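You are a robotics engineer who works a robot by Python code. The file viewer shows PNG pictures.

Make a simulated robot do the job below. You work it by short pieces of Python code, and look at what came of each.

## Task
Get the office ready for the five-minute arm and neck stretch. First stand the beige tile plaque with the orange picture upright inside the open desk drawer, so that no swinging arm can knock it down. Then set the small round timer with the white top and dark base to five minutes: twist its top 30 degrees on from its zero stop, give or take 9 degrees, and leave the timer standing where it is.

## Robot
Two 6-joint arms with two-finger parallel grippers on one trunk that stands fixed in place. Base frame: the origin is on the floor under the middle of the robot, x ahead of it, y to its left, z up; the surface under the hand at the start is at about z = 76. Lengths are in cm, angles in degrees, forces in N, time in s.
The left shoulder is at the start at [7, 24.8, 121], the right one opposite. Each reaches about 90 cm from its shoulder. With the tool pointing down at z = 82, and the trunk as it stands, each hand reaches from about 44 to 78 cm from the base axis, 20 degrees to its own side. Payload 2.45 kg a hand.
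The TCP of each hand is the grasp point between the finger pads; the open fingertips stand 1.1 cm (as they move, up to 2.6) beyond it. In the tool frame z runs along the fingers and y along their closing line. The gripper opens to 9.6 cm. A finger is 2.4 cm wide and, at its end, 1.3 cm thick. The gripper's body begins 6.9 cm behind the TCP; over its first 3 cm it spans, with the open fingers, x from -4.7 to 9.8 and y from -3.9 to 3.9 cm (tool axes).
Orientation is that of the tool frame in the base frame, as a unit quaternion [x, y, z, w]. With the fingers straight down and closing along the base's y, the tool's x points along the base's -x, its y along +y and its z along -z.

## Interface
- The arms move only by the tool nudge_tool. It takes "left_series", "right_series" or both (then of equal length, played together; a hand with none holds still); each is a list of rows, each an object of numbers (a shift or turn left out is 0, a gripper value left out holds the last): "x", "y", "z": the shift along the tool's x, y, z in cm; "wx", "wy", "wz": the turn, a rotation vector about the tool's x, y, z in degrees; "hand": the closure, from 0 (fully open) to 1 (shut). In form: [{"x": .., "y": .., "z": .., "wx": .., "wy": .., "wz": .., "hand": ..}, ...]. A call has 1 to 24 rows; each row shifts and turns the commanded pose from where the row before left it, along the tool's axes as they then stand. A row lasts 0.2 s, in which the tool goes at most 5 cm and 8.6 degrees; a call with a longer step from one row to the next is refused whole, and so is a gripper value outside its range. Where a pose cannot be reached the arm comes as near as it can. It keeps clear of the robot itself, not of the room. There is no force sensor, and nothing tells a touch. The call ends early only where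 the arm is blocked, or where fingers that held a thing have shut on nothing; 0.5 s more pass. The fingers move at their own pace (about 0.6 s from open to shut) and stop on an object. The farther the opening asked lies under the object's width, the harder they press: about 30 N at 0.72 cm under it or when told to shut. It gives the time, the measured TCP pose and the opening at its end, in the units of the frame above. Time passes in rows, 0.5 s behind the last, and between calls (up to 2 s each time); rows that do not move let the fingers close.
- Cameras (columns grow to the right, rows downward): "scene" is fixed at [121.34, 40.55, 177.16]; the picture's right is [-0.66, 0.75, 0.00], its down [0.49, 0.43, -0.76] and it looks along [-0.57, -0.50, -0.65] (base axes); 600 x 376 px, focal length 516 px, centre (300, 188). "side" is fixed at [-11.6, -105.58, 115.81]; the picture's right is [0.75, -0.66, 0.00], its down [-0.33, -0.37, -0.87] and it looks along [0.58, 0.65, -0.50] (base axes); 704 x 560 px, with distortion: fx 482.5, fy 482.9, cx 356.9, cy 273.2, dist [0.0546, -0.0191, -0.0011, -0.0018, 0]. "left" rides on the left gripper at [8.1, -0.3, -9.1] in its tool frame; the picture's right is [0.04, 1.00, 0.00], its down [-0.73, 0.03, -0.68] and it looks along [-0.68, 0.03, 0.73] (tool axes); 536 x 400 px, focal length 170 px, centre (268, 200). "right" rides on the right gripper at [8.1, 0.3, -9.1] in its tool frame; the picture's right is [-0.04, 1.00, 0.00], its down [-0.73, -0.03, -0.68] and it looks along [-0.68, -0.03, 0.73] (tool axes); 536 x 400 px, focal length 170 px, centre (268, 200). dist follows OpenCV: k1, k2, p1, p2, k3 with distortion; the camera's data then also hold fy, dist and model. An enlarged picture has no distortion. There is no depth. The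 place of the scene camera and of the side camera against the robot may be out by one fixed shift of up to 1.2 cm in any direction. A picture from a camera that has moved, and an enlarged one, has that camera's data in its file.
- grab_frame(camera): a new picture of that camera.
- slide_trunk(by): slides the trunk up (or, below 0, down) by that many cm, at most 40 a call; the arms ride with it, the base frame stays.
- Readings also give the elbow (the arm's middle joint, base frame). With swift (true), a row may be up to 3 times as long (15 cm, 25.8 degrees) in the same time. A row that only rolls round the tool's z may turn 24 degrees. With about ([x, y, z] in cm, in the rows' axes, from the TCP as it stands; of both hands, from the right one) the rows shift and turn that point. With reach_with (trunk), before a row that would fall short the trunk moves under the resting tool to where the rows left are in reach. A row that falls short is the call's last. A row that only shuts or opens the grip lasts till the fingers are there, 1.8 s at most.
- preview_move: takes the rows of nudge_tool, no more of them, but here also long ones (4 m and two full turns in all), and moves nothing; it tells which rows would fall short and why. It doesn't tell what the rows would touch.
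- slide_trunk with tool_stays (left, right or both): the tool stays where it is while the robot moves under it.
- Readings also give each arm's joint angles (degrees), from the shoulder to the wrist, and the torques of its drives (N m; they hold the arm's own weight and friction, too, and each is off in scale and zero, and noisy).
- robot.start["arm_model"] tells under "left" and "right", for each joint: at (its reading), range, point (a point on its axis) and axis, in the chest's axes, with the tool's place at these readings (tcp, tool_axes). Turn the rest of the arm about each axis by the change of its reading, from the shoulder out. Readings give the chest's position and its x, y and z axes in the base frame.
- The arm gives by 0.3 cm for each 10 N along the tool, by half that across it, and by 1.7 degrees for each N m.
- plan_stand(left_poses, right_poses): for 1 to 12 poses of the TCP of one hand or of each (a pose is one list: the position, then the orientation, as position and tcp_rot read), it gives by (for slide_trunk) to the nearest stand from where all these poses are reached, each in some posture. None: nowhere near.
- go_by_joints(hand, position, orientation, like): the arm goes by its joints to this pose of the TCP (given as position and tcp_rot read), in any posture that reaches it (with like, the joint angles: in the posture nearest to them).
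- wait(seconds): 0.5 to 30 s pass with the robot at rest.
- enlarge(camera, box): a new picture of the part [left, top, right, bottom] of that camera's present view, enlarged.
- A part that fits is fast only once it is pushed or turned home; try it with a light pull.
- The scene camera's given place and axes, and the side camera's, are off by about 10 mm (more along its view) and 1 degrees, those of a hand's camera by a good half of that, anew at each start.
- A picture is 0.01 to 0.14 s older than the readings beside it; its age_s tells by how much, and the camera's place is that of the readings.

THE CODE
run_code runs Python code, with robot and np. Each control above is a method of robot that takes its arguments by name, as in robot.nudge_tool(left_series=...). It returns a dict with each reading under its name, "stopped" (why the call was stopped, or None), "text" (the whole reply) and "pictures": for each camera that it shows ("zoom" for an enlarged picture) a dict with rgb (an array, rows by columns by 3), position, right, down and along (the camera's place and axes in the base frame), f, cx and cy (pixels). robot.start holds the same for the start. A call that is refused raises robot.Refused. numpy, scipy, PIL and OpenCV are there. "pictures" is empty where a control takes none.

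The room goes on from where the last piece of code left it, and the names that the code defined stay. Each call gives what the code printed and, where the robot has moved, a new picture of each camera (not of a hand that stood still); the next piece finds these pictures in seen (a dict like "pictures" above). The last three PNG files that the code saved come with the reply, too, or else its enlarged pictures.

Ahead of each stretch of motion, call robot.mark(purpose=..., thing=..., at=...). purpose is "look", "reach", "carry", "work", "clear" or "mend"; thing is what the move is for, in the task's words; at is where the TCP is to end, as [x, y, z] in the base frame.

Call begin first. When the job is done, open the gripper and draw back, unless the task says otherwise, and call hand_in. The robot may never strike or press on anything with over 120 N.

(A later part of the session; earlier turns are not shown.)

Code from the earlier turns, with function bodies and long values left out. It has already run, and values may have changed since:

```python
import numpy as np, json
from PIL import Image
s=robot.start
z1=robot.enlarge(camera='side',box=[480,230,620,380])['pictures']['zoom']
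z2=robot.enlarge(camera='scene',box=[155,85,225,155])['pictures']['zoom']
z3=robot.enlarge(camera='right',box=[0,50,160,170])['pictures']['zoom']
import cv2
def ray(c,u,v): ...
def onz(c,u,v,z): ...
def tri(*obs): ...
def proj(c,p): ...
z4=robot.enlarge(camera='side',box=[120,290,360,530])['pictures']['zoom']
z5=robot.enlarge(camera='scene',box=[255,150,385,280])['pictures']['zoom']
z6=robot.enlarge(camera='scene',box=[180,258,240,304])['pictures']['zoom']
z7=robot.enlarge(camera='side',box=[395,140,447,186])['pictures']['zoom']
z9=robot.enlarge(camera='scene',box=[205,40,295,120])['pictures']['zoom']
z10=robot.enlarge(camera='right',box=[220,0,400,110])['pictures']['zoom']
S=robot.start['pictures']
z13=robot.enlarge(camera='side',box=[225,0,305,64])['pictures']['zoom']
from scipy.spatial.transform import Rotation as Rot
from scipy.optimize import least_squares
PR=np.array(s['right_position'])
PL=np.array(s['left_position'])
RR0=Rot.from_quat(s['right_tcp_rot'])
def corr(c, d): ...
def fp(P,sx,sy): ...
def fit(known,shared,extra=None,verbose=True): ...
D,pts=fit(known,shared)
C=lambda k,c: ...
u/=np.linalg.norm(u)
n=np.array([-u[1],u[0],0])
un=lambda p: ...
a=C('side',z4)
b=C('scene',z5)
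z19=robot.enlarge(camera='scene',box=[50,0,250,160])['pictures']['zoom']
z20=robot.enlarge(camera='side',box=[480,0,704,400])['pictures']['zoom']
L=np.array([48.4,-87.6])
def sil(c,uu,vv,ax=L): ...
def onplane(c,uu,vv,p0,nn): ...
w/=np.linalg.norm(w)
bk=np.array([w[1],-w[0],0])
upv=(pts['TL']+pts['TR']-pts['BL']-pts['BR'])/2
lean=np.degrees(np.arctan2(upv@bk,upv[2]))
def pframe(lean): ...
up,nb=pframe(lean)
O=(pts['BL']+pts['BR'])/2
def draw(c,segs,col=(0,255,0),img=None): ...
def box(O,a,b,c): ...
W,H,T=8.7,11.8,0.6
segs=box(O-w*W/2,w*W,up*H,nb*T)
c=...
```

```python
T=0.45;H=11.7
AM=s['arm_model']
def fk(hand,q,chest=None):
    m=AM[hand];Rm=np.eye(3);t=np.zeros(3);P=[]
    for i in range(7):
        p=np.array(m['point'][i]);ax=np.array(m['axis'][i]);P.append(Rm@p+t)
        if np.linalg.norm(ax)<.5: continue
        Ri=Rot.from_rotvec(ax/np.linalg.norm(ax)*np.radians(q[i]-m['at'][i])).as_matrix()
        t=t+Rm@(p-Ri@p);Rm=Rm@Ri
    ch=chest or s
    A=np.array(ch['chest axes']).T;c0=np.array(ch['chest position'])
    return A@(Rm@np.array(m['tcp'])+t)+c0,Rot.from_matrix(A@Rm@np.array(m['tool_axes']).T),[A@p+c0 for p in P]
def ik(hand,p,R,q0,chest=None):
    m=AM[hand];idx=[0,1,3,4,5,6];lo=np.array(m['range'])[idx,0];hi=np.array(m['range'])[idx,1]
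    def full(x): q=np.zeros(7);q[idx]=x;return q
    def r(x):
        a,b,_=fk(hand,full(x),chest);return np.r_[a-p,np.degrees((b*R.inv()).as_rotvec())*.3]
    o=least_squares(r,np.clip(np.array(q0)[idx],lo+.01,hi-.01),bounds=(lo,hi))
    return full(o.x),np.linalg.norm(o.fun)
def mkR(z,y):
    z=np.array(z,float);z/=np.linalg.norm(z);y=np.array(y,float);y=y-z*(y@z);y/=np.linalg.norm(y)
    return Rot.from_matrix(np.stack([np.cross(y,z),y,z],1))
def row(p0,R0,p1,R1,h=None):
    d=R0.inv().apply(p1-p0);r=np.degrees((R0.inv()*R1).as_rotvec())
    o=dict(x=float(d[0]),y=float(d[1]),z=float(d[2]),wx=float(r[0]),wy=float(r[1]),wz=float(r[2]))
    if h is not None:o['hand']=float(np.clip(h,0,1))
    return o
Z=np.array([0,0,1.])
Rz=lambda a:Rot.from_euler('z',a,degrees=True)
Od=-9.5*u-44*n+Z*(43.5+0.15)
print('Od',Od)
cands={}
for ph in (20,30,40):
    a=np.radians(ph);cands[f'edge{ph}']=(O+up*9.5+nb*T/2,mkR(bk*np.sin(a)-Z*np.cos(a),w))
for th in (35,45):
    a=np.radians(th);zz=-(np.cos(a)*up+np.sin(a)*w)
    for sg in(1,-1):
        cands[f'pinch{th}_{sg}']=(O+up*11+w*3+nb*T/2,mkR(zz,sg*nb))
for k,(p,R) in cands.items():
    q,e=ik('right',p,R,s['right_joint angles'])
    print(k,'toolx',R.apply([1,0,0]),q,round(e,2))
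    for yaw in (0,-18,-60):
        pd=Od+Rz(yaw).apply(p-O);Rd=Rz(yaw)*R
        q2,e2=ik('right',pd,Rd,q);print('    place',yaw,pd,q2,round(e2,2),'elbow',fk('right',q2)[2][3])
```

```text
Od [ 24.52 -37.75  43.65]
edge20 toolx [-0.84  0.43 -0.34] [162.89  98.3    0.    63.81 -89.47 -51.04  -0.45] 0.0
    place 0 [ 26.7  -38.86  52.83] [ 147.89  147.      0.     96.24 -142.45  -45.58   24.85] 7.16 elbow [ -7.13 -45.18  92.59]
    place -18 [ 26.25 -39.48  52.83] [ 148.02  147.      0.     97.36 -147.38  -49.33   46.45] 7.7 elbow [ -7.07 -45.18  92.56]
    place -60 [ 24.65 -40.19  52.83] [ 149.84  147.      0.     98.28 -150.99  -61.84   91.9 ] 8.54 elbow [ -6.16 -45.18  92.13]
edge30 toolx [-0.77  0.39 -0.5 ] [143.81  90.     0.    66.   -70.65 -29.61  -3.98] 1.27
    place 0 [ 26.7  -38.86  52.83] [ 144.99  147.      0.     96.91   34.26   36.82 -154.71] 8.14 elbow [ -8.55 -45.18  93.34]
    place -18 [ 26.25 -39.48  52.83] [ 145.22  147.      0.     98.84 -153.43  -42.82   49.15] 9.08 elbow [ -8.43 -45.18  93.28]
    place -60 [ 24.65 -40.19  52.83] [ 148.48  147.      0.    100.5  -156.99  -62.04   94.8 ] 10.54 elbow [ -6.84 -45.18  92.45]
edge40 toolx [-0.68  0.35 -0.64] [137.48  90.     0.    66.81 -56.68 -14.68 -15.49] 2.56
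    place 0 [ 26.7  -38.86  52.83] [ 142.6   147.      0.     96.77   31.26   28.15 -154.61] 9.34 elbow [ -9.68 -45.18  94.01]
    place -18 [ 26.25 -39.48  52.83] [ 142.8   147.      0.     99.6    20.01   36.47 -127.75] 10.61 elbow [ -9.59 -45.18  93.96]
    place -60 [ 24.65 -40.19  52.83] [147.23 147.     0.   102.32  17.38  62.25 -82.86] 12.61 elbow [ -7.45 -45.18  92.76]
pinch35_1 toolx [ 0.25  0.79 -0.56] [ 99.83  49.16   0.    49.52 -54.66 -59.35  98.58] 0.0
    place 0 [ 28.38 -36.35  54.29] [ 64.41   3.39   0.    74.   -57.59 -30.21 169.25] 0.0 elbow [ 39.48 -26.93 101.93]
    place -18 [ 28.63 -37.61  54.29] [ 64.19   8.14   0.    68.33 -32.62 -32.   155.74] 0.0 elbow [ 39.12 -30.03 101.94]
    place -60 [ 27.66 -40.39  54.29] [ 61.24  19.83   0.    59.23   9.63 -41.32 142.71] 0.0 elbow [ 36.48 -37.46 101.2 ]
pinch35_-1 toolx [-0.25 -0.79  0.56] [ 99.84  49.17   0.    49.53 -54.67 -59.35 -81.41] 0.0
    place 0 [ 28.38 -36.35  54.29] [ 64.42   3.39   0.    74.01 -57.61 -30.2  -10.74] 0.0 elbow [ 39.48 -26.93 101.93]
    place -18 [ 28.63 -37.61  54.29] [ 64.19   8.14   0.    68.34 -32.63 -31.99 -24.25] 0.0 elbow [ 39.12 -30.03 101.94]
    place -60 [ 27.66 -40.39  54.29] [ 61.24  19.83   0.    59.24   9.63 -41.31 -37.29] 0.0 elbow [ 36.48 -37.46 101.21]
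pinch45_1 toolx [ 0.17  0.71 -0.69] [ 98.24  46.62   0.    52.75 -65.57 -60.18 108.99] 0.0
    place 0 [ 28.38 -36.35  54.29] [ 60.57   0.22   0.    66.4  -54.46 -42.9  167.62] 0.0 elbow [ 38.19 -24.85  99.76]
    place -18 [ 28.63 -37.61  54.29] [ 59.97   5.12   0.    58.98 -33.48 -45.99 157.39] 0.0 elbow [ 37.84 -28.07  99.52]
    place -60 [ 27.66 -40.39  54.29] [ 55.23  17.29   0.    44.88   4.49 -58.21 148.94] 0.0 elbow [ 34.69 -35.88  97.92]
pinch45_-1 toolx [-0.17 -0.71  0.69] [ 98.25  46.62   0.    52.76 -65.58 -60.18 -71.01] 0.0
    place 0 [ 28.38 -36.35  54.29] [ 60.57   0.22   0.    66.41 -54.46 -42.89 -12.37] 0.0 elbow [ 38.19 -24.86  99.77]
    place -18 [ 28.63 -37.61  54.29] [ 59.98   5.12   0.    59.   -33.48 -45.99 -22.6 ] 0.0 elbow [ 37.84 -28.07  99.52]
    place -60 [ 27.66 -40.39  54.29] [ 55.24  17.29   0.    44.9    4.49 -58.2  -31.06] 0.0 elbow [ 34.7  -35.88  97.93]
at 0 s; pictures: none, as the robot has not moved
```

```python
from scipy.interpolate import CubicSpline, PchipInterpolator
def boxpts(x,y,z,k=7):
    g=np.stack(np.meshgrid(np.linspace(*x,k),np.linspace(*y,k),np.linspace(*z,k)),-1).reshape(-1,3);return g
def cyl(r,z,k=6):
    a=np.linspace(0,2*np.pi,24,endpoint=False)
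    return np.array([[r*np.cos(t),r*np.sin(t),zz] for t in a for zz in np.linspace(*z,k)])
def gcloud(op):
    return {'body':boxpts((-2.7,2.7),(-3.9,3.9),(-12.3,-7)),'gbox':boxpts((-4.7,-2.7),(-1.9,1.9),(-11.4,-7.6)),
     'cam':boxpts((7,12),(-2,2),(-12.7,-8.2)),'fl':cyl(4.2,(-16,-12)),'wr':cyl(5.5,(-26,-16)),
     'f1':boxpts((-1.2,1.2),(op/2,op/2+1.4),(-2.7,2.6)),'f2':boxpts((-1.2,1.2),(-op/2-1.4,-op/2),(-2.7,2.6)),
     'k':boxpts((-1.5,1.5),(-op/2-2.3,op/2+2.3),(-5,-2.7))}
prof=[(76,8),(80,8),(81,6),(84,5),(84.2,2.3),(88.5,2),(90,4.3),(92,5.5),(94.2,5.8),(96.5,5.3),(98.8,3.3),(101,2.8),(104,4),(108,4.8),(110,4),(111,1.6),(116.4,1.5),(116.5,12.3),(135,7)]
pp=np.concatenate([np.linspace(prof[i],prof[i+1],15) for i in range(len(prof)-1)])
def lampdist(P):
    r=np.linalg.norm(P[:,:2]-L,axis=1)
    d=np.hypot(P[:,2,None]-pp[None,:,0],r[:,None]-pp[None,:,1]).min(1)
    return np.where(r<np.interp(P[:,2],pp[:,0],pp[:,1]),-d,d).min()
def clear(p,R,op,f=lampdist): return {k:round(float(f(R.apply(v)+p)),1) for k,v in gcloud(op).items()}
for th in (30,35,40):
    a=np.radians(th);Rg=mkR(-(np.cos(a)*up+np.sin(a)*w),nb);pg=O+up*11.2+w*3.2+nb*T/2
    print(th,clear(pg,Rg,3.2))
def ease(N,a=0.25,b=0.25):
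    t=(np.arange(N*20)+.5)/(N*20);v=np.ones_like(t)
    if a>0:v=np.minimum(v,np.sin(np.pi/2*np.clip(t/a,0,1)))
    if b>0:v=np.minimum(v,np.sin(np.pi/2*np.clip((1-t)/b,0,1)))
    c=np.cumsum(v);return (c/c[-1])[19::20]
def bez(P,t):
    P=[np.array(p,float) for p in P]
    while len(P)>1:P=[(1-t)*P[i]+t*P[i+1] for i in range(len(P)-1)]
    return P[0]
def slerp(R0,R1,t): return R0*Rot.from_rotvec((R0.inv()*R1).as_rotvec()*t)
def torows(p0,R0,poses):
    rows=[]
    for ps in poses:
        rows.append(row(p0,R0,*ps));p0,R0=ps[0],ps[1]
    print('rows',len(rows),'max step',round(max(np.linalg.norm([r['x'],r['y'],r['z']]) for r in rows),2),round(max(np.linalg.norm([r['wx'],r['wy'],r['wz']]) for r in rows),2))
    return rows
hv=lambda op:1-op/9.6
a=np.radians(35);Rg=mkR(-(np.cos(a)*up+np.sin(a)*w),nb);pg=O+up*11.2+w*3.2+nb*T/2
zg=Rg.apply([0,0,1]);pre=pg-zg*6.5
poses=[(bez([PR,pre-zg*9,pre],t),slerp(RR0,Rg,t),hv(9.6-6.4*min(1,t*1.4))) for t in ease(18,.2,.25)]
rows=torows(PR,RR0,poses)
q=s['right_joint angles']
for p,R,h in poses:
    q,e=ik('right',p,R,q);print(p,q,round(e,2),min(clear(p,R,9.6*(1-h)).values()),fk('right',q)[2][3])
print(robot.preview_move(right_series=rows)['text'])
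zz=robot.enlarge(camera='scene',box=[168,95,208,145])['pictures']['zoom']
```

```text
30 {'body': 1.9, 'gbox': 2.2, 'cam': 11.3, 'fl': 4.2, 'wr': 5.1, 'f1': 3.3, 'f2': 7.1, 'k': 2.6}
35 {'body': 2.4, 'gbox': 2.6, 'cam': 11.8, 'fl': 5.0, 'wr': 6.7, 'f1': 3.3, 'f2': 7.0, 'k': 3.0}
40 {'body': 2.9, 'gbox': 3.1, 'cam': 12.3, 'fl': 5.8, 'wr': 8.0, 'f1': 3.3, 'f2': 7.0, 'k': 3.4}
rows 18 max step 2.82 7.76
[ 41.07 -50.   103.88] [168.21  67.33   0.   115.02 -74.69 -70.03  26.31] 0.0 20.3 [ 13.01 -59.39 134.47]
[ 41.6  -51.78 103.49] [167.39  67.9    0.   112.84 -76.62 -70.56  29.2 ] 0.0 19.0 [ 13.12 -59.54 134.05]
[ 42.31 -54.27 102.92] [165.6   67.99   0.   109.65 -78.87 -70.5   33.44] 0.0 17.3 [ 13.51 -59.56 133.8 ]
[ 43.03 -56.92 102.26] [162.83  67.26   0.   106.06 -80.66 -69.55  38.37] 0.0 15.7 [ 14.26 -59.38 133.89]
[ 43.65 -59.42 101.56] [159.43  65.92   0.   102.44 -81.76 -68.03  43.58] 0.0 13.9 [ 15.3  -59.03 134.19]
[ 44.18 -61.75 100.85] [155.59  64.22   0.    98.78 -82.24 -66.29  49.02] 0.0 12.2 [ 16.58 -58.56 134.53]
[ 44.61 -63.92 100.11] [151.46  62.34   0.    95.07 -82.16 -64.58  54.63] 0.0 10.6 [ 18.07 -58.   134.77]
[ 44.94 -65.92  99.36] [147.14  60.39   0.    91.3  -81.55 -63.08  60.31] 0.0 9.3 [ 19.69 -57.39 134.84]
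[ 45.18 -67.74  98.58] [142.71  58.44   0.    87.43 -80.43 -61.88  65.97] 0.0 8.1 [ 21.39 -56.74 134.7 ]
[ 45.33 -69.4   97.78] [138.21  56.55   0.    83.46 -78.83 -61.04  71.52] 0.0 7.2 [ 23.12 -56.07 134.31]
[ 45.37 -70.9   96.95] [133.69  54.76   0.    79.36 -76.75 -60.61  76.89] 0.0 6.6 [ 24.82 -55.41 133.66]
[ 45.32 -72.22  96.11] [129.15  53.07   0.    75.14 -74.23 -60.6   82.04] 0.0 6.2 [ 26.47 -54.75 132.78]
[ 45.18 -73.38  95.24] [124.62  51.52   0.    70.78 -71.3  -61.01  86.95] 0.0 5.9 [ 28.01 -54.13 131.66]
[ 44.94 -74.36  94.35] [120.1   50.11   0.    66.29 -68.03 -61.84  91.62] 0.0 5.2 [ 29.4  -53.55 130.33]
[ 44.62 -75.13  93.5 ] [115.88  48.92   0.    61.98 -64.69 -62.99  95.82] 0.0 4.3 [ 30.57 -53.04 128.91]
[ 44.31 -75.65  92.79] [112.44  48.05   0.    58.38 -61.83 -64.19  99.16] 0.0 3.9 [ 31.4  -52.66 127.65]
[ 44.07 -75.94  92.32] [110.2   47.54   0.    56.   -59.89 -65.08 101.3 ] 0.0 3.8 [ 31.88 -52.43 126.78]
[ 43.98 -76.03  92.16] [109.42  47.37   0.    55.17 -59.21 -65.41 102.04] 0.0 3.7 [ 32.03 -52.36 126.47]
every row is in reach
at 0 s; pictures: scene, side, 023_zoom.png
```

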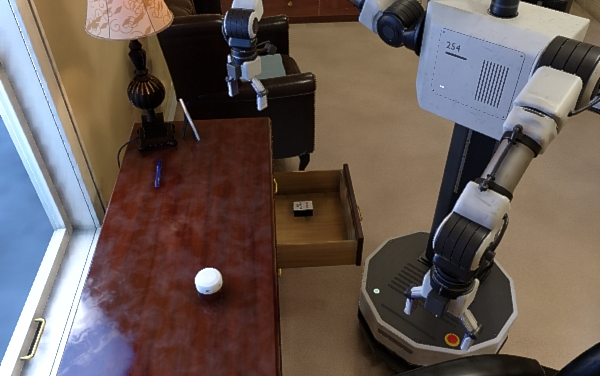

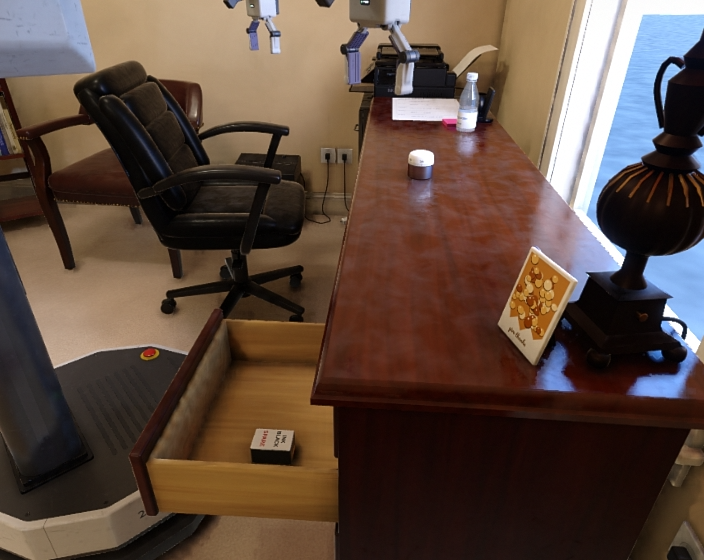

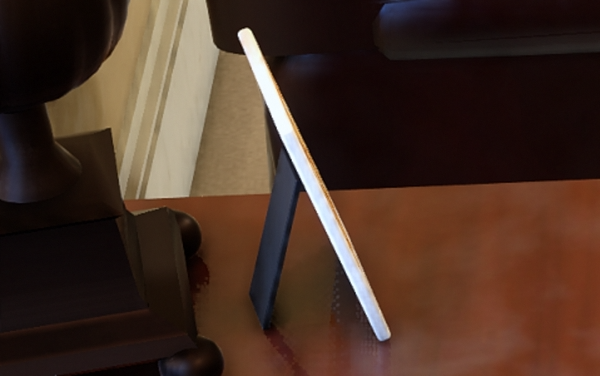

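```python
robot.mark(purpose='reach',thing='beige tile plaque',at=[float(v) for v in pg])
r=robot.nudge_tool(right_series=rows)
print(r['text'])
cp,cR=poses[-1][0],poses[-1][1]
def err(r,p,R): print('err',np.array(r['right_position'])-p,np.degrees((Rot.from_quat(r['right_tcp_rot'])*R.inv()).as_rotvec()))
err(r,cp,cR)
rA=r
y1=robot.enlarge(camera='right',box=[170,60,370,260])['pictures']['zoom']
y2=robot.enlarge(camera='side',box=[480,170,640,380])['pictures']['zoom']
y3=robot.enlarge(camera='scene',box=[135,55,235,155])['pictures']['zoom']
```

```text
time_s: 4.7
left_position: [68.05, 24.75, 101.5]
left_tcp_rot: [-0.001, 1.0, 0.0, -0.001]
left_width: 9.6
left_joint angles: [122.0, 0.1, 0.0, 68.1, 0.0, -53.7, -0.1]
left_joint torques: [26.56, -1.92, -1.66, -5.28, 0.26, -0.14, 0.08]
left_elbow: [40.69, 24.99, 138.56]
right_position: [43.91, -76.07, 92.42]
right_tcp_rot: [0.79, 0.524, -0.311, 0.064]
right_width: 3.22
right_joint angles: [112.3, 48.5, 0.0, 58.6, -62.3, -65.1, 104.5]
right_joint torques: [17.84, -7.5, -0.36, -5.35, -0.67, -0.52, -0.24]
right_elbow: [31.24, -53.1, 127.06]
right joints allow a turn about the tool's z of: [70.0, -270.0]
trunk travel left (down, up): [-69.5, 14.5]
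chest position: [0.52, -0.19, 120.98]
chest axes: [[1.0, 0.0, -0.0042], [0.0, 1.0, 0.0017], [0.0042, -0.0017, 1.0]]
err [-0.07 -0.04  0.26] [-0.25 -0.52  0.1 ]
at 5 s; pictures: scene, right, side, 026_zoom.png, 027_zoom.png, 028_zoom.png
```

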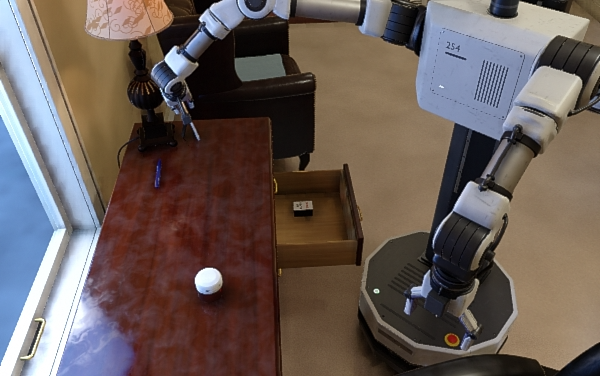

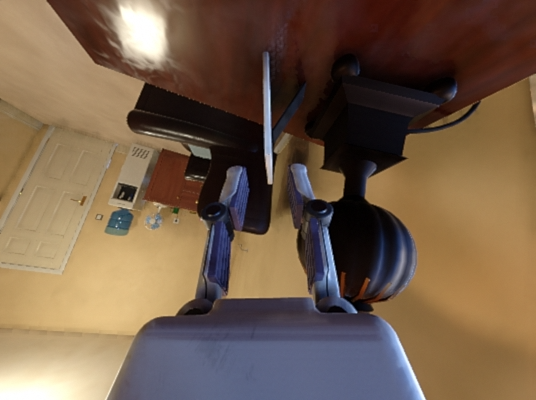

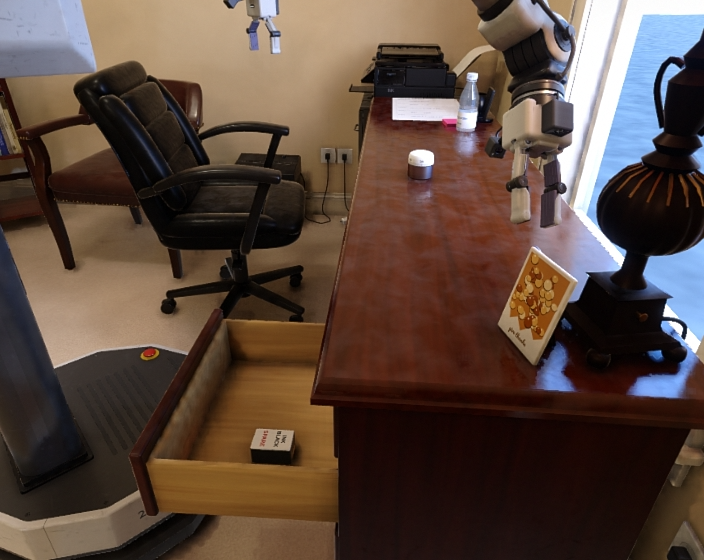

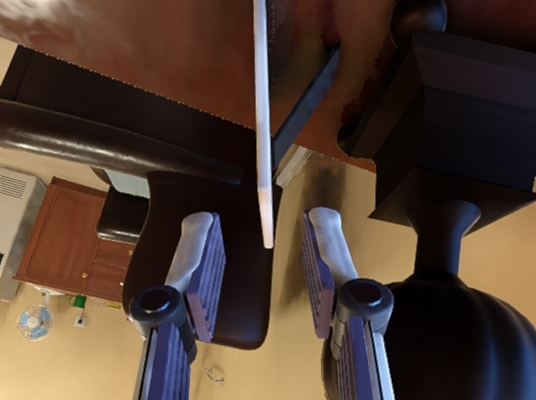

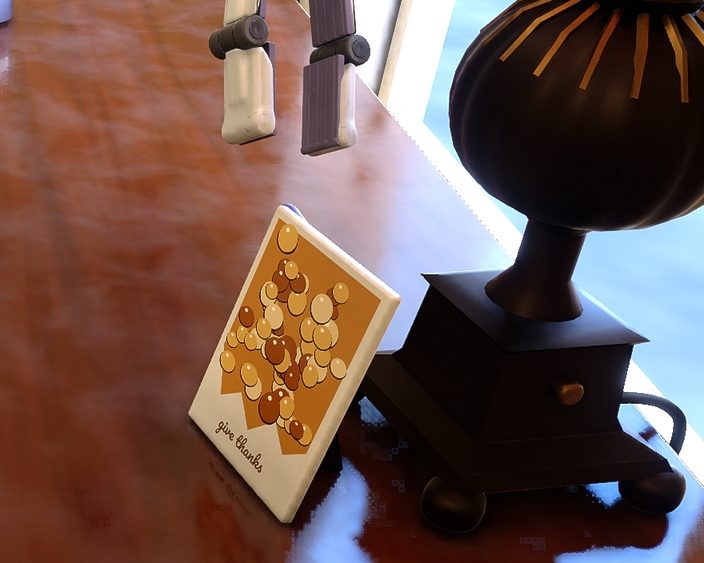

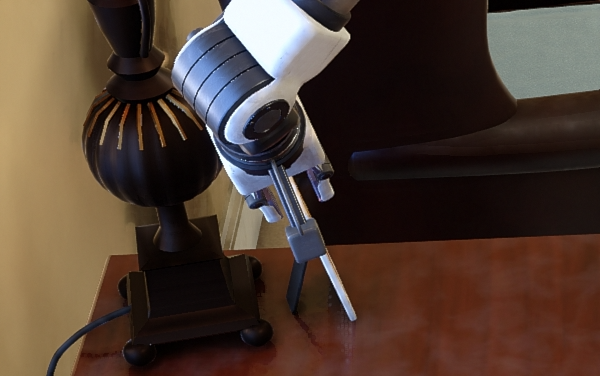

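```python
def plq(O,w,up,nb,bk):
    sg_=box(O-w*W/2,w*W,up*H,nb*T)
    for sg in(-1,1): sg_.append((O+sg*1.5*w+up*8.0+nb*T,O+sg*1.5*w+bk*4.8-Z*.15))
    return sg_
def pads(r,tip=2.45):
    p=np.array(r['right_position']);R=Rot.from_quat(r['right_tcp_rot']);op=r['right_width'];o=[]
    for sy in(1,-1):
        c=[p+R.apply([x,sy*op/2,z]) for x,z in((-1.15,tip),(1.15,tip),(1.15,tip-5.3),(-1.15,tip-5.3))]
        o+=[(c[i],c[(i+1)%4]) for i in range(4)]
    return o
y4=robot.enlarge(camera='right',box=[190,40,350,215])['pictures']['zoom']
for i,(k,c) in enumerate((('right',y4),('side',y2))):
    cc=C(k,c);im=draw(cc,plq(O,w,up,nb,bk));im=draw(cc,pads(rA),(255,0,0),im)
    Image.fromarray(im).resize((im.shape[1]*2,im.shape[0]*2),Image.LANCZOS).save(f'ov{i}.png')
```

```text
at 5 s; pictures: ov0.png, ov1.png
```

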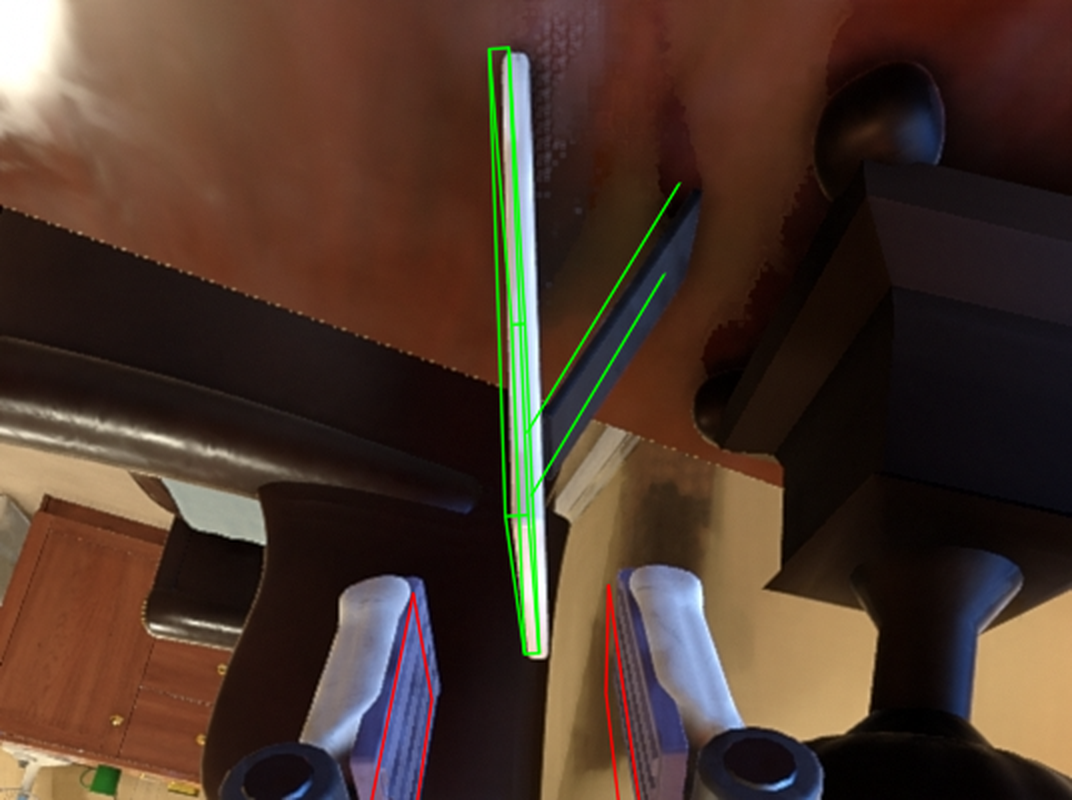

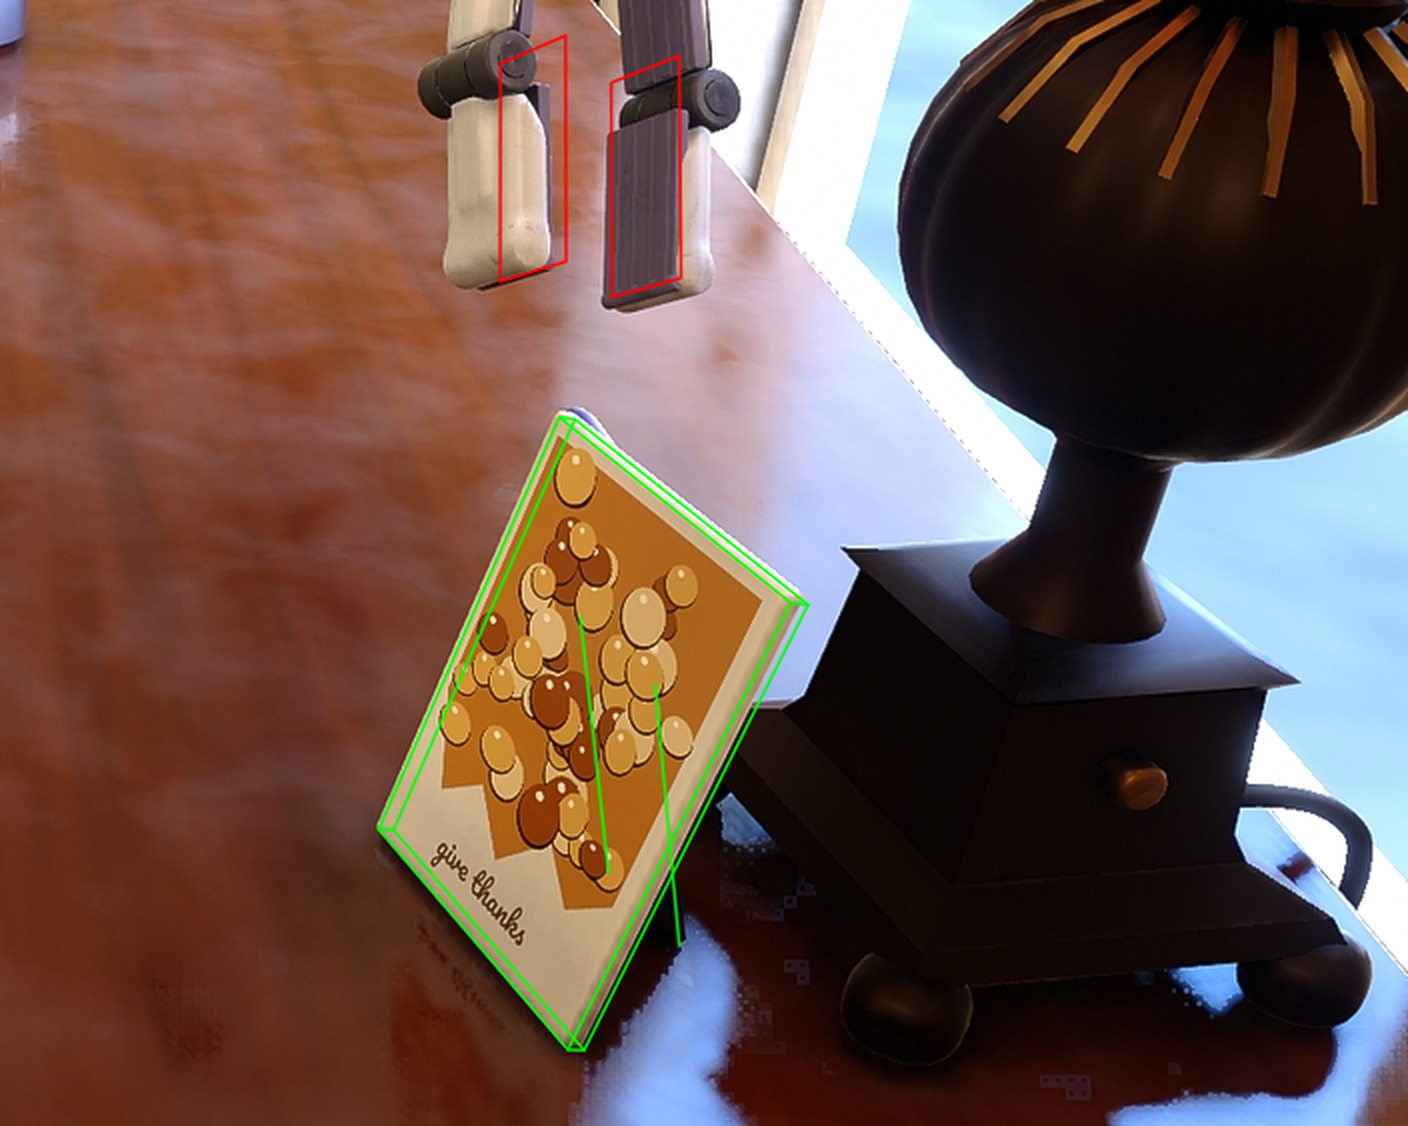

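```python
pg2=pg+nb*0.15-Z*0.15
poses=[(cp+(pg2-cp)*t,Rg,None) for t in ease(5,.3,.5)]+[(pg2,Rg,1.0)]
rows=torows(cp,cR,poses)
r=robot.nudge_tool(right_series=rows);print(r['text'])
cp,cR=pg2,Rg;err(r,cp,cR);rG=r
y4=robot.enlarge(camera='right',box=[150,0,390,260])['pictures']['zoom']
y2=robot.enlarge(camera='side',box=[480,170,640,380])['pictures']['zoom']
```

```text
rows 6 max step 1.85 0.0
time_s: 6.6
left_position: [68.07, 24.75, 101.48]
left_tcp_rot: [-0.001, 1.0, 0.0, -0.001]
left_width: 9.6
left_joint angles: [121.9, 0.1, 0.0, 68.1, 0.0, -53.7, -0.1]
left_joint torques: [26.81, -2.02, -1.38, -5.82, 0.2, -0.23, 0.04]
left_elbow: [40.69, 24.99, 138.56]
right_position: [41.14, -78.98, 87.08]
right_tcp_rot: [0.79, 0.524, -0.313, 0.06]
right_width: 0.58
right_joint angles: [102.5, 50.0, 0.0, 52.5, -57.6, -59.3, 100.6]
right_joint torques: [18.22, -3.97, -0.74, -5.39, -0.6, -0.25, -0.09]
right_elbow: [31.52, -53.55, 123.46]
right joints allow a turn about the tool's z of: [70.0, -270.0]
trunk travel left (down, up): [-69.5, 14.5]
chest position: [0.53, -0.2, 120.98]
chest axes: [[1.0, 0.0, -0.0043], [0.0, 1.0, 0.0018], [0.0043, -0.0018, 1.0]]
err [-0.16 -0.13  0.28] [-0.01 -0.09 -0.06]
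at 7 s; pictures: scene, right, side, 032_zoom.png, 033_zoom.png
```

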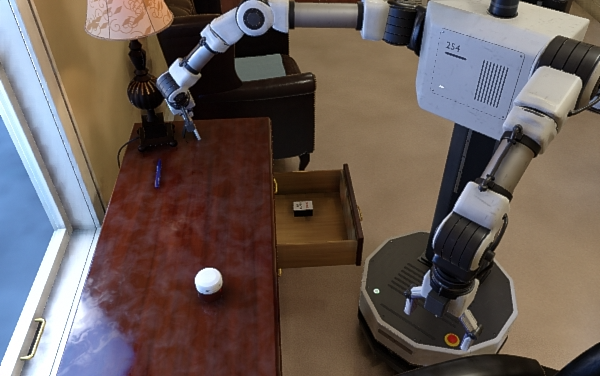

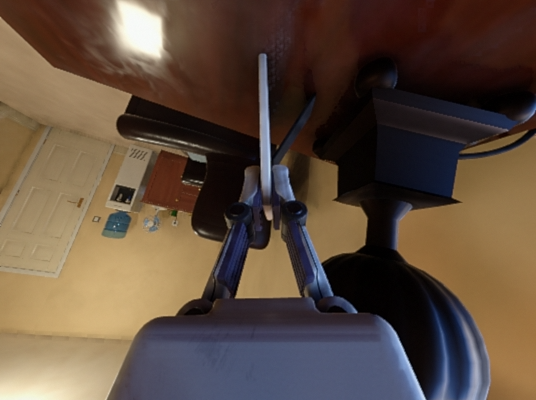

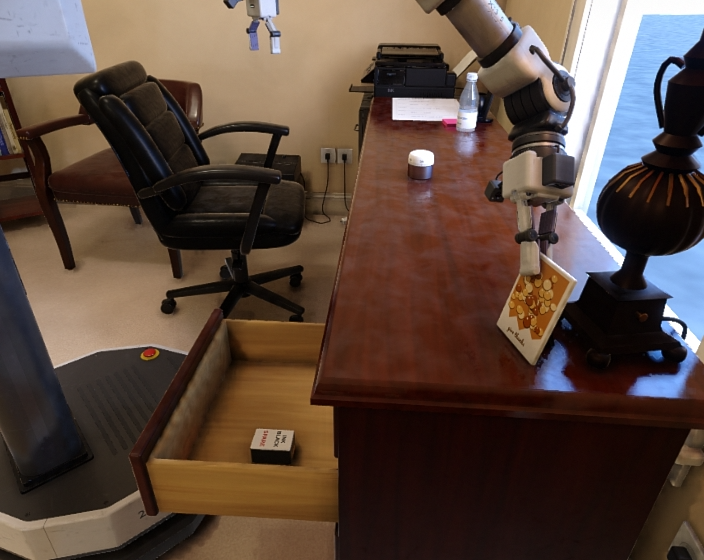

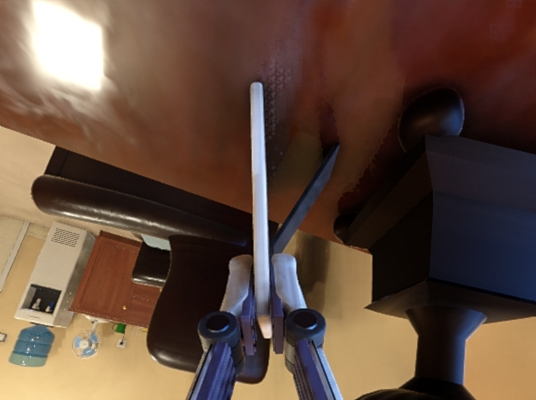

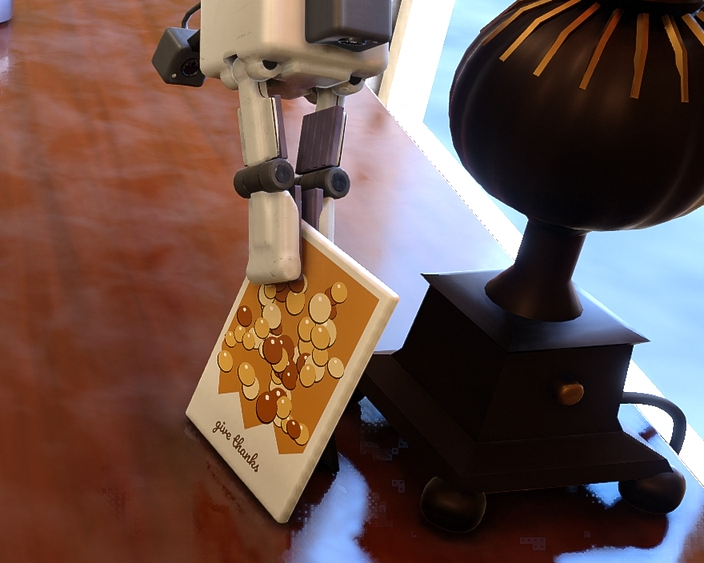

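```python
pG=np.array(rG['right_position']);RG=Rot.from_quat(rG['right_tcp_rot'])
O1=O-bk*0.05
plq_t=np.array([RG.inv().apply(p-pG) for sg in plq(O1,w,up,nb,bk) for p in np.linspace(*sg,6)])
yaw=np.degrees(np.arctan2(u[1],u[0])-np.arctan2(w[1],w[0]))
ZF=43.5
Od=-9.5*u-40.5*n+Z*(ZF+0.15)
pd=Od+Rz(yaw).apply(pG-O1);Rd=Rz(yaw)*Rg
print(yaw,pd)
boxes={'top':((-40.3,130),(-105,-57.7),(72,76)),'ped':((-37,5),(-105,-57),(0,72)),'front':((-35,3.2),(-32.8,-30),(42,56.2)),
 'w+':((1.2,2.8),(-60,-32),(42,54.3)),'w-':((-34.6,-33.2),(-60,-32),(42,54.3)),'ink':((-25.3,-20.9),(-51.2,-44.2),(43,47.2))}
def bdist(P):
    Q=np.stack([P@u,P@n,P[:,2]],1);best=99
    for k,bx in boxes.items():
        bx=np.array(bx);d=np.linalg.norm(np.maximum(0,np.maximum(bx[:,0]-Q,Q-bx[:,1])),axis=1).min();best=min(best,d)
    return best
def arc(P,ts):
    tt=np.linspace(0,1,400);X=np.array([bez(P,t) for t in tt]);sl=np.r_[0,np.cumsum(np.linalg.norm(np.diff(X,axis=0),axis=1))]
    return [bez(P,np.interp(t*sl[-1],sl,tt)) for t in ts]
hov=pd+Z*3
ts=ease(24,.25,.3)
P=[cp,cp+Z*7-bk*2,cp+Z*8+n*16+u*6,np.r_[hov[:2],104],np.r_[hov[:2],88],np.r_[hov[:2],72],hov]
poses=[(p,slerp(cR,Rd,min(1,t*1.5)),None) for p,t in zip(arc(P,ts),ts)]
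rows=torows(cp,cR,poses)
q=rG['right_joint angles']
for p,R,h in poses:
    q,e=ik('right',p,R,q);J=fk('right',q)[2]
    print(un(p),q.round(),round(e,2),'lamp',min(clear(p,R,.6).values()),'hand',min(clear(p,R,.6,bdist).values()),'plq',round(bdist(R.apply(plq_t)+p),1),'arm',round(bdist(np.linspace(J[4],J[5],10)),1))
print(robot.preview_move(right_series=rows)['text'])
```

```text
-17.700767447598153 [ 26.26 -35.23  54.58]
rows 24 max step 4.02 1.38
[-26.87 -84.7   87.29] [101.  49.   0.  50. -55. -60.  99.] 0.0 lamp 2.4 hand 8.2 plq 0.2 arm 27.7
[-26.77 -83.93  88.61] [106.  51.   0.  55. -60. -61. 102.] 0.0 lamp 3.0 hand 9.5 plq 1.5 arm 29.1
[-26.22 -82.16  90.18] [113.  52.   0.  63. -66. -63. 108.] 0.0 lamp 5.0 hand 11.0 plq 3.1 arm 30.6
[-25.15 -79.54  91.62] [120.  55.   0.  72. -73. -66. 116.] 0.0 lamp 7.0 hand 12.5 plq 4.5 arm 32.1
[-23.71 -76.35  92.84] [127.  57.   0.  81. -78. -71. 123.] 0.0 lamp 9.2 hand 13.7 plq 5.8 arm 33.3
[-22.05 -72.88  93.8 ] [133.  58.   0.  90. -82. -75. 131.] 0.0 lamp 11.9 hand 14.7 plq 6.7 arm 34.2
[-20.29 -69.33  94.48] [137.  59.   0.  98. -83. -77. 139.] 0.0 lamp 15.1 hand 15.3 plq 7.4 arm 34.9
[-18.47 -65.77  94.87] [139.  58.   0. 106. -82. -78. 146.] 0.0 lamp 18.5 hand 15.7 plq 7.8 arm 35.3
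[-16.62 -62.2   94.94] [139.  56.   0. 112. -80. -77. 153.] 0.0 lamp 22.1 hand 15.8 plq 7.9 arm 35.4
[-14.75 -58.66  94.6 ] [137.  51.   0. 118. -78. -73. 160.] 0.0 lamp 25.7 hand 15.5 plq 7.5 arm 35.0
[-12.91 -55.2   93.72] [134.  45.   0. 122. -74. -66. 167.] 0.0 lamp 29.5 hand 14.7 plq 6.6 arm 34.2
[-11.16 -51.95  92.15] [129.  37.   0. 125. -71. -57. 172.] 0.06 lamp 33.2 hand 13.8 plq 6.2 arm 32.7
[ -9.62 -49.12  89.77] [123.  30.   0. 125. -65. -49. 172.] 0.81 lamp 36.6 hand 13.1 plq 7.1 arm 30.3
[ -8.41 -46.92  86.64] [116.  23.   0. 123. -59. -42. 172.] 1.22 lamp 39.5 hand 12.3 plq 8.8 arm 27.3
[ -7.58 -45.41  83.02] [109.  18.   0. 120. -55. -36. 172.] 1.36 lamp 41.7 hand 11.9 plq 9.8 arm 23.9
[ -7.05 -44.46  79.15] [103.  15.   0. 116. -52. -32. 172.] 1.36 lamp 43.8 hand 10.6 plq 10.7 arm 20.5
[ -6.75 -43.92  75.18] [ 96.  12.   0. 111. -50. -29. 172.] 1.24 lamp 44.1 hand 9.3 plq 11.3 arm 17.3
[ -6.59 -43.63  71.23] [ 90.  10.   0. 106. -49. -27. 172.] 1.01 lamp 44.4 hand 8.5 plq 8.7 arm 14.3
[ -6.52 -43.51  67.5 ] [ 85.   9.   0. 100. -48. -26. 172.] 0.72 lamp 44.6 hand 6.5 plq 6.7 arm 12.0
[ -6.5  -43.47  64.16] [ 80.   8.   0.  95. -47. -25. 172.] 0.4 lamp 44.9 hand 5.6 plq 6.4 arm 10.7
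[ -6.49 -43.46  61.39] [ 76.   7.   0.  90. -46. -25. 172.] 0.09 lamp 44.9 hand 4.9 plq 6.4 arm 10.3
[ -6.49 -43.46  59.31] [ 72.   7.   0.  86. -44. -26. 170.] 0.0 lamp 45.0 hand 4.4 plq 6.4 arm 10.1
[ -6.49 -43.46  58.02] [ 70.   6.   0.  83. -42. -26. 168.] 0.0 lamp 45.1 hand 4.1 plq 6.4 arm 9.9
[ -6.49 -43.46  57.58] [ 70.   6.   0.  82. -42. -26. 168.] 0.0 lamp 45.2 hand 4.0 plq 6.4 arm 9.8
right hand would fall short: row 13, 14, 15, 16, 18 (row 13: joint 6 at its end (1 is at the shoulder); short by 4.1 cm and 1.0 degrees; another posture of the arm reaches the last pose; with reach_with the robot looks for a place from which the rows are in reach)
at 7 s; pictures: scene, side
```

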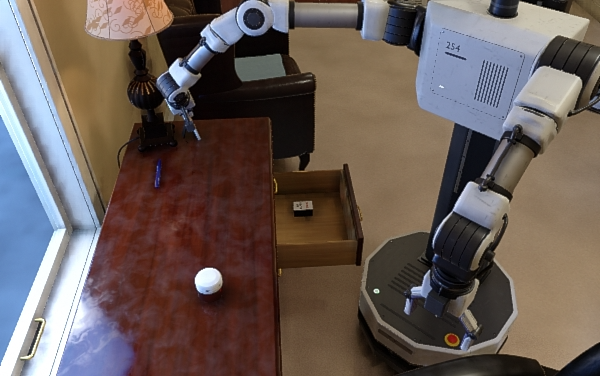

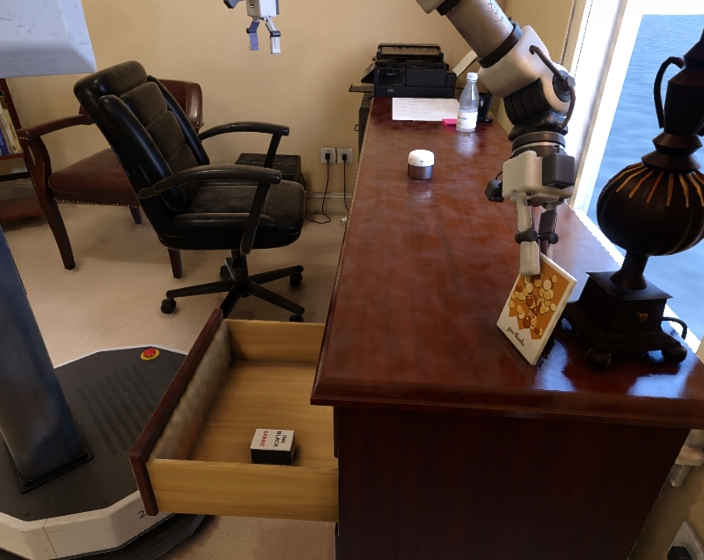

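```python
def plan(uu,nn,yaw,mid_n=0,verbose=False):
    Od=uu*u+nn*n+Z*(ZF+0.15);pd=Od+Rz(yaw).apply(pG-O1);Rd=Rz(yaw)*Rg;hov=pd+Z*3
    P=[cp,cp+Z*7-bk*2,cp+Z*8+n*16+u*3,np.r_[hov[:2],102]+mid_n*u,np.r_[hov[:2],88]+mid_n*u,np.r_[hov[:2],72]+mid_n*u*.5,hov]
    poses=[(p,slerp(cR,Rd,min(1,t*1.9)),None) for p,t in zip(arc(P,ts),ts)]
    q=rG['right_joint angles'];Q=[];cl=[];pl=[]
    for p,R,h in poses:
        q,e=ik('right',p,R,q);Q.append(q);cl.append(min(clear(p,R,.6,bdist).values()));pl.append(bdist(R.apply(plq_t)+p))
        if verbose: print(un(p),q.round(),round(e,2),min(clear(p,R,.6).values()),cl[-1],round(pl[-1],1))
    print(uu,nn,yaw,mid_n,'q7max',np.max(Q,0)[6].round(1),'hand',min(cl),'plq',round(min(pl[4:]),1),clear(pd,Rd,3.2,bdist))
    return poses,pd,Rd,Od
for a in [(-11,-41.5,-18,-4),(-11,-41.5,-22,-4),(-11,-41,-26,-3),(-10,-40.5,-28,-4),(-12,-42,-18,-5),(-11,-40,-30,-2)]: plan(*a)
```

```text
-11 -41.5 -18 -4 q7max 172.0 hand 3.0 plq 5.5 {'body': 4.6, 'gbox': 7.8, 'cam': 1.8, 'fl': 5.3, 'wr': 2.6, 'f1': 6.8, 'f2': 7.0, 'k': 5.7}
-11 -41.5 -22 -4 q7max 172.0 hand 1.9 plq 5.5 {'body': 5.0, 'gbox': 7.5, 'cam': 1.6, 'fl': 4.5, 'wr': 1.4, 'f1': 7.2, 'f2': 7.1, 'k': 6.2}
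-11 -41 -26 -3 q7max 172.0 hand 1.2 plq 5.6 {'body': 5.4, 'gbox': 7.6, 'cam': 1.3, 'fl': 4.2, 'wr': 0.9, 'f1': 7.6, 'f2': 7.2, 'k': 6.7}
-10 -40.5 -28 -4 q7max 172.0 hand 1.1 plq 5.6 {'body': 4.9, 'gbox': 7.9, 'cam': 1.7, 'fl': 4.4, 'wr': 0.9, 'f1': 6.8, 'f2': 6.3, 'k': 5.9}
-12 -42 -18 -5 q7max 172.0 hand 2.5 plq 4.7 {'body': 5.3, 'gbox': 7.3, 'cam': 1.2, 'fl': 4.8, 'wr': 2.0, 'f1': 7.8, 'f2': 8.0, 'k': 6.6}
-11 -40 -30 -2 q7max 172.0 hand 1.0 plq 5.6 {'body': 5.8, 'gbox': 8.2, 'cam': 1.1, 'fl': 4.5, 'wr': 0.9, 'f1': 7.9, 'f2': 7.0, 'k': 6.8}
at 7 s; pictures: none, as the robot has not moved
```

```python
import copy
AM=copy.deepcopy(s['arm_model']);AM['right']['range'][6]=[-260,260]
def q_at(uu,nn,yaw,z,tb=0,tw=0,dz=0):
    Od=uu*u+nn*n+Z*(ZF+0.15);pd=Od+Rz(yaw).apply(pG-O1);pd[2]=z
    R=Rz(yaw)*Rot.from_rotvec(w*np.radians(tb))*Rot.from_rotvec(bk*np.radians(tw))*Rg
    return ik('right',pd-Z*dz,R,[80,10,0,90,-45,-30,165])[0]
for args in [(-9.5,-40.5,-18),(-9.5,-42,-18),(-12,-40.5,-18),(-7,-40.5,-18),(-9.5,-40.5,-28),(-9.5,-40.5,-8),(-9.5,-44,-5),(-9.5,-46,5),(-9.5,-48,15)]:
    print(args,[q_at(*args,z)[4:].round() for z in (54.5,60,70,80,90)])
for kw in [dict(tb=10),dict(tb=-10),dict(tw=10),dict(tw=-10),dict(dz=5)]:
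    print(kw,[q_at(-9.5,-40.5,-18,z,**kw)[4:].round() for z in (54.5,60,70,80,90)])
```

```text
(-9.5, -40.5, -18) [array([-37., -28., 163.]), array([-45., -25., 171.]), array([-57., -24., 182.]), array([-62., -28., 186.]), array([-57., -36., 180.])]
(-9.5, -42, -18) [array([-35., -30., 160.]), array([-43., -27., 167.]), array([-55., -26., 179.]), array([-60., -30., 182.]), array([-57., -38., 178.])]
(-12, -40.5, -18) [array([-41., -26., 165.]), array([-52., -23., 175.]), array([-67., -24., 189.]), array([-72., -30., 192.]), array([-68., -39., 187.])]
(-7, -40.5, -18) [array([-33., -31., 161.]), array([-39., -28., 167.]), array([-48., -25., 176.]), array([-51., -28., 178.]), array([-46., -34., 173.])]
(-9.5, -40.5, -28) [array([-24., -29., 156.]), array([-31., -26., 163.]), array([-46., -25., 176.]), array([-54., -29., 182.]), array([-54., -39., 182.])]
(-9.5, -40.5, -8) [array([-51., -28., 171.]), array([-59., -26., 180.]), array([-70., -25., 190.]), array([-71., -27., 191.]), array([-63., -32., 181.])]
(-9.5, -44, -5) [array([-50., -30., 165.]), array([-59., -28., 173.]), array([-69., -28., 183.]), array([-71., -31., 184.]), array([-65., -37., 177.])]
(-9.5, -46, 5) [array([-62., -31., 169.]), array([-71., -30., 177.]), array([-80., -30., 186.]), array([-80., -33., 186.]), array([-73., -37., 177.])]
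(-9.5, -48, 15) [array([-75., -32., 173.]), array([-83., -32., 181.]), array([-91., -33., 189.]), array([-91., -35., 188.]), array([-83., -38., 178.])]
{'tb': 10} [array([-20., -36., 140.]), array([-26., -32., 145.]), array([-36., -30., 154.]), array([-44., -33., 161.]), array([-45., -41., 162.])]
{'tb': -10} [array([-60., -25., 193.]), array([-70., -24., 203.]), array([-81., -24., 214.]), array([-82., -27., 214.]), array([-72., -32., 203.])]
{'tw': 10} [array([-43., -15., 165.]), array([-61., -13., 182.]), array([-82., -16., 201.]), array([-83., -22., 199.]), array([-72., -33., 188.])]
{'tw': -10} [array([-33., -43., 162.]), array([-38., -39., 168.]), array([-45., -35., 175.]), array([-48., -37., 178.]), array([-47., -42., 175.])]
{'dz': 5} [array([-29., -33., 155.]), array([-37., -28., 164.]), array([-52., -24., 177.]), array([-61., -26., 185.]), array([-60., -31., 184.])]
at 7 s; pictures: none, as the robot has not moved
```

```python
sm=lambda x:(lambda t:t*t*(3-2*t))(np.clip(x,0,1))
def plan(uu,nn,yaw,mid=0,tb=8,verbose=False):
    Od=uu*u+nn*n+Z*(ZF+0.15);pd=Od+Rz(yaw).apply(pG-O1);Rd=Rz(yaw)*Rg;hov=pd+Z*2.5
    P=[cp,cp+Z*7-bk*2,cp+Z*8+n*16+u*7,np.r_[hov[:2],102]+mid*u,np.r_[hov[:2],88]+mid*u,np.r_[hov[:2],72]+mid*u*.3,hov]
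    poses=[]
    for p,t in zip(arc(P,ts),ts):
        k=sm((t-.15)/.4)*sm((p[2]-hov[2]+1)/15)*(t<.999)
        poses.append((p,Rz(yaw*min(1,t*1.5))*Rot.from_rotvec(w*np.radians(tb*k))*Rg,None))
    q=rG['right_joint angles'];Q=[];cl=[];pl=[]
    for p,R,h in poses:
        q,e=ik('right',p,R,q);Q.append(q);cl.append(min(clear(p,R,.6,bdist).values()));pl.append(bdist(R.apply(plq_t)+p))
        if verbose: print(un(p),q.round(),round(e,2),min(clear(p,R,.6).values()),cl[-1],round(pl[-1],1))
    print(uu,nn,yaw,mid,'q7max',np.max(Q,0)[6].round(1),'hand',min(cl),'plq',round(min(pl[4:]),1),clear(pd,Rd,3.2,bdist))
    return poses,pd,Rd,Od
yaw=-20
poses,pd,Rd,Od=plan(-9,-40.7,yaw,3,8,True)
rows=torows(cp,cR,poses)
print(robot.preview_move(right_series=rows)['text'])
```

```text
[-26.86 -84.7   87.3 ] [101.  49.   0.  50. -55. -60.  99.] 0.0 2.4 8.2 0.2
[-26.73 -83.92  88.61] [106.  50.   0.  55. -60. -61. 102.] 0.0 3.0 9.5 1.5
[-26.07 -82.15  90.17] [112.  52.   0.  63. -66. -63. 108.] 0.0 5.1 11.0 3.1
[-24.83 -79.54  91.55] [120.  54.   0.  72. -72. -66. 116.] 0.0 7.2 12.4 4.5
[-23.16 -76.4   92.68] [126.  56.   0.  81. -77. -70. 124.] 0.0 9.5 13.5 5.6
[-21.26 -72.98  93.53] [131.  56.   0.  89. -79. -73. 131.] 0.0 12.3 14.4 6.4
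[-19.25 -69.51  94.12] [133.  55.   0.  96. -78. -75. 137.] 0.0 15.4 15.0 7.0
[-17.19 -66.04  94.42] [134.  53.   0. 102. -75. -75. 143.] 0.0 18.6 15.2 7.3
[-15.11 -62.57  94.43] [134.  49.   0. 107. -71. -73. 148.] 0.0 21.9 15.2 7.2
[-13.03 -59.11  94.06] [132.  45.   0. 111. -66. -69. 151.] 0.0 25.4 14.8 6.9
[-10.98 -55.73  93.21] [129.  39.   0. 115. -61. -64. 155.] 0.0 28.9 14.0 6.1
[ -9.05 -52.5   91.73] [126.  33.   0. 117. -56. -57. 157.] 0.0 32.3 13.3 6.5
[ -7.38 -49.62  89.44] [121.  27.   0. 119. -51. -49. 159.] 0.0 35.6 12.7 8.1
[ -6.13 -47.33  86.36] [115.  21.   0. 118. -47. -43. 160.] 0.0 38.3 12.1 9.9
[ -5.38 -45.75  82.71] [109.  17.   0. 116. -42. -37. 160.] 0.0 40.5 11.2 11.1
[ -5.06 -44.77  78.8 ] [102.  14.   0. 112. -40. -33. 159.] 0.0 42.8 9.2 12.0
[ -5.02 -44.22  74.79] [ 96.  12.   0. 108. -37. -31. 158.] 0.0 43.7 7.9 10.6
[ -5.17 -43.94  70.81] [ 90.  11.   0. 102. -35. -30. 156.] 0.0 43.4 5.8 7.7
[ -5.41 -43.83  67.05] [ 84.  10.   0.  96. -34. -29. 157.] 0.0 43.5 4.1 5.5
[ -5.65 -43.79  63.7 ] [ 79.   8.   0.  91. -36. -27. 160.] 0.0 43.9 3.6 5.4
[ -5.86 -43.78  60.91] [ 75.   8.   0.  87. -37. -27. 163.] 0.0 44.2 3.4 5.6
[ -6.   -43.78  58.82] [ 72.   7.   0.  83. -37. -27. 164.] 0.0 44.5 3.2 5.7
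[ -6.09 -43.78  57.52] [ 70.   7.   0.  80. -37. -27. 164.] 0.0 44.7 3.1 5.8
[ -6.11 -43.78  57.08] [ 69.   7.   0.  79. -37. -27. 164.] 0.0 44.8 3.0 5.9
-9 -40.7 -20 3 q7max 164.3 hand 3.0 plq 5.4 {'body': 3.7, 'gbox': 8.4, 'cam': 2.8, 'fl': 5.7, 'wr': 3.0, 'f1': 5.0, 'f2': 5.2, 'k': 4.2}
rows 24 max step 4.05 2.48
every row is in reach
at 7 s; pictures: scene, side
```

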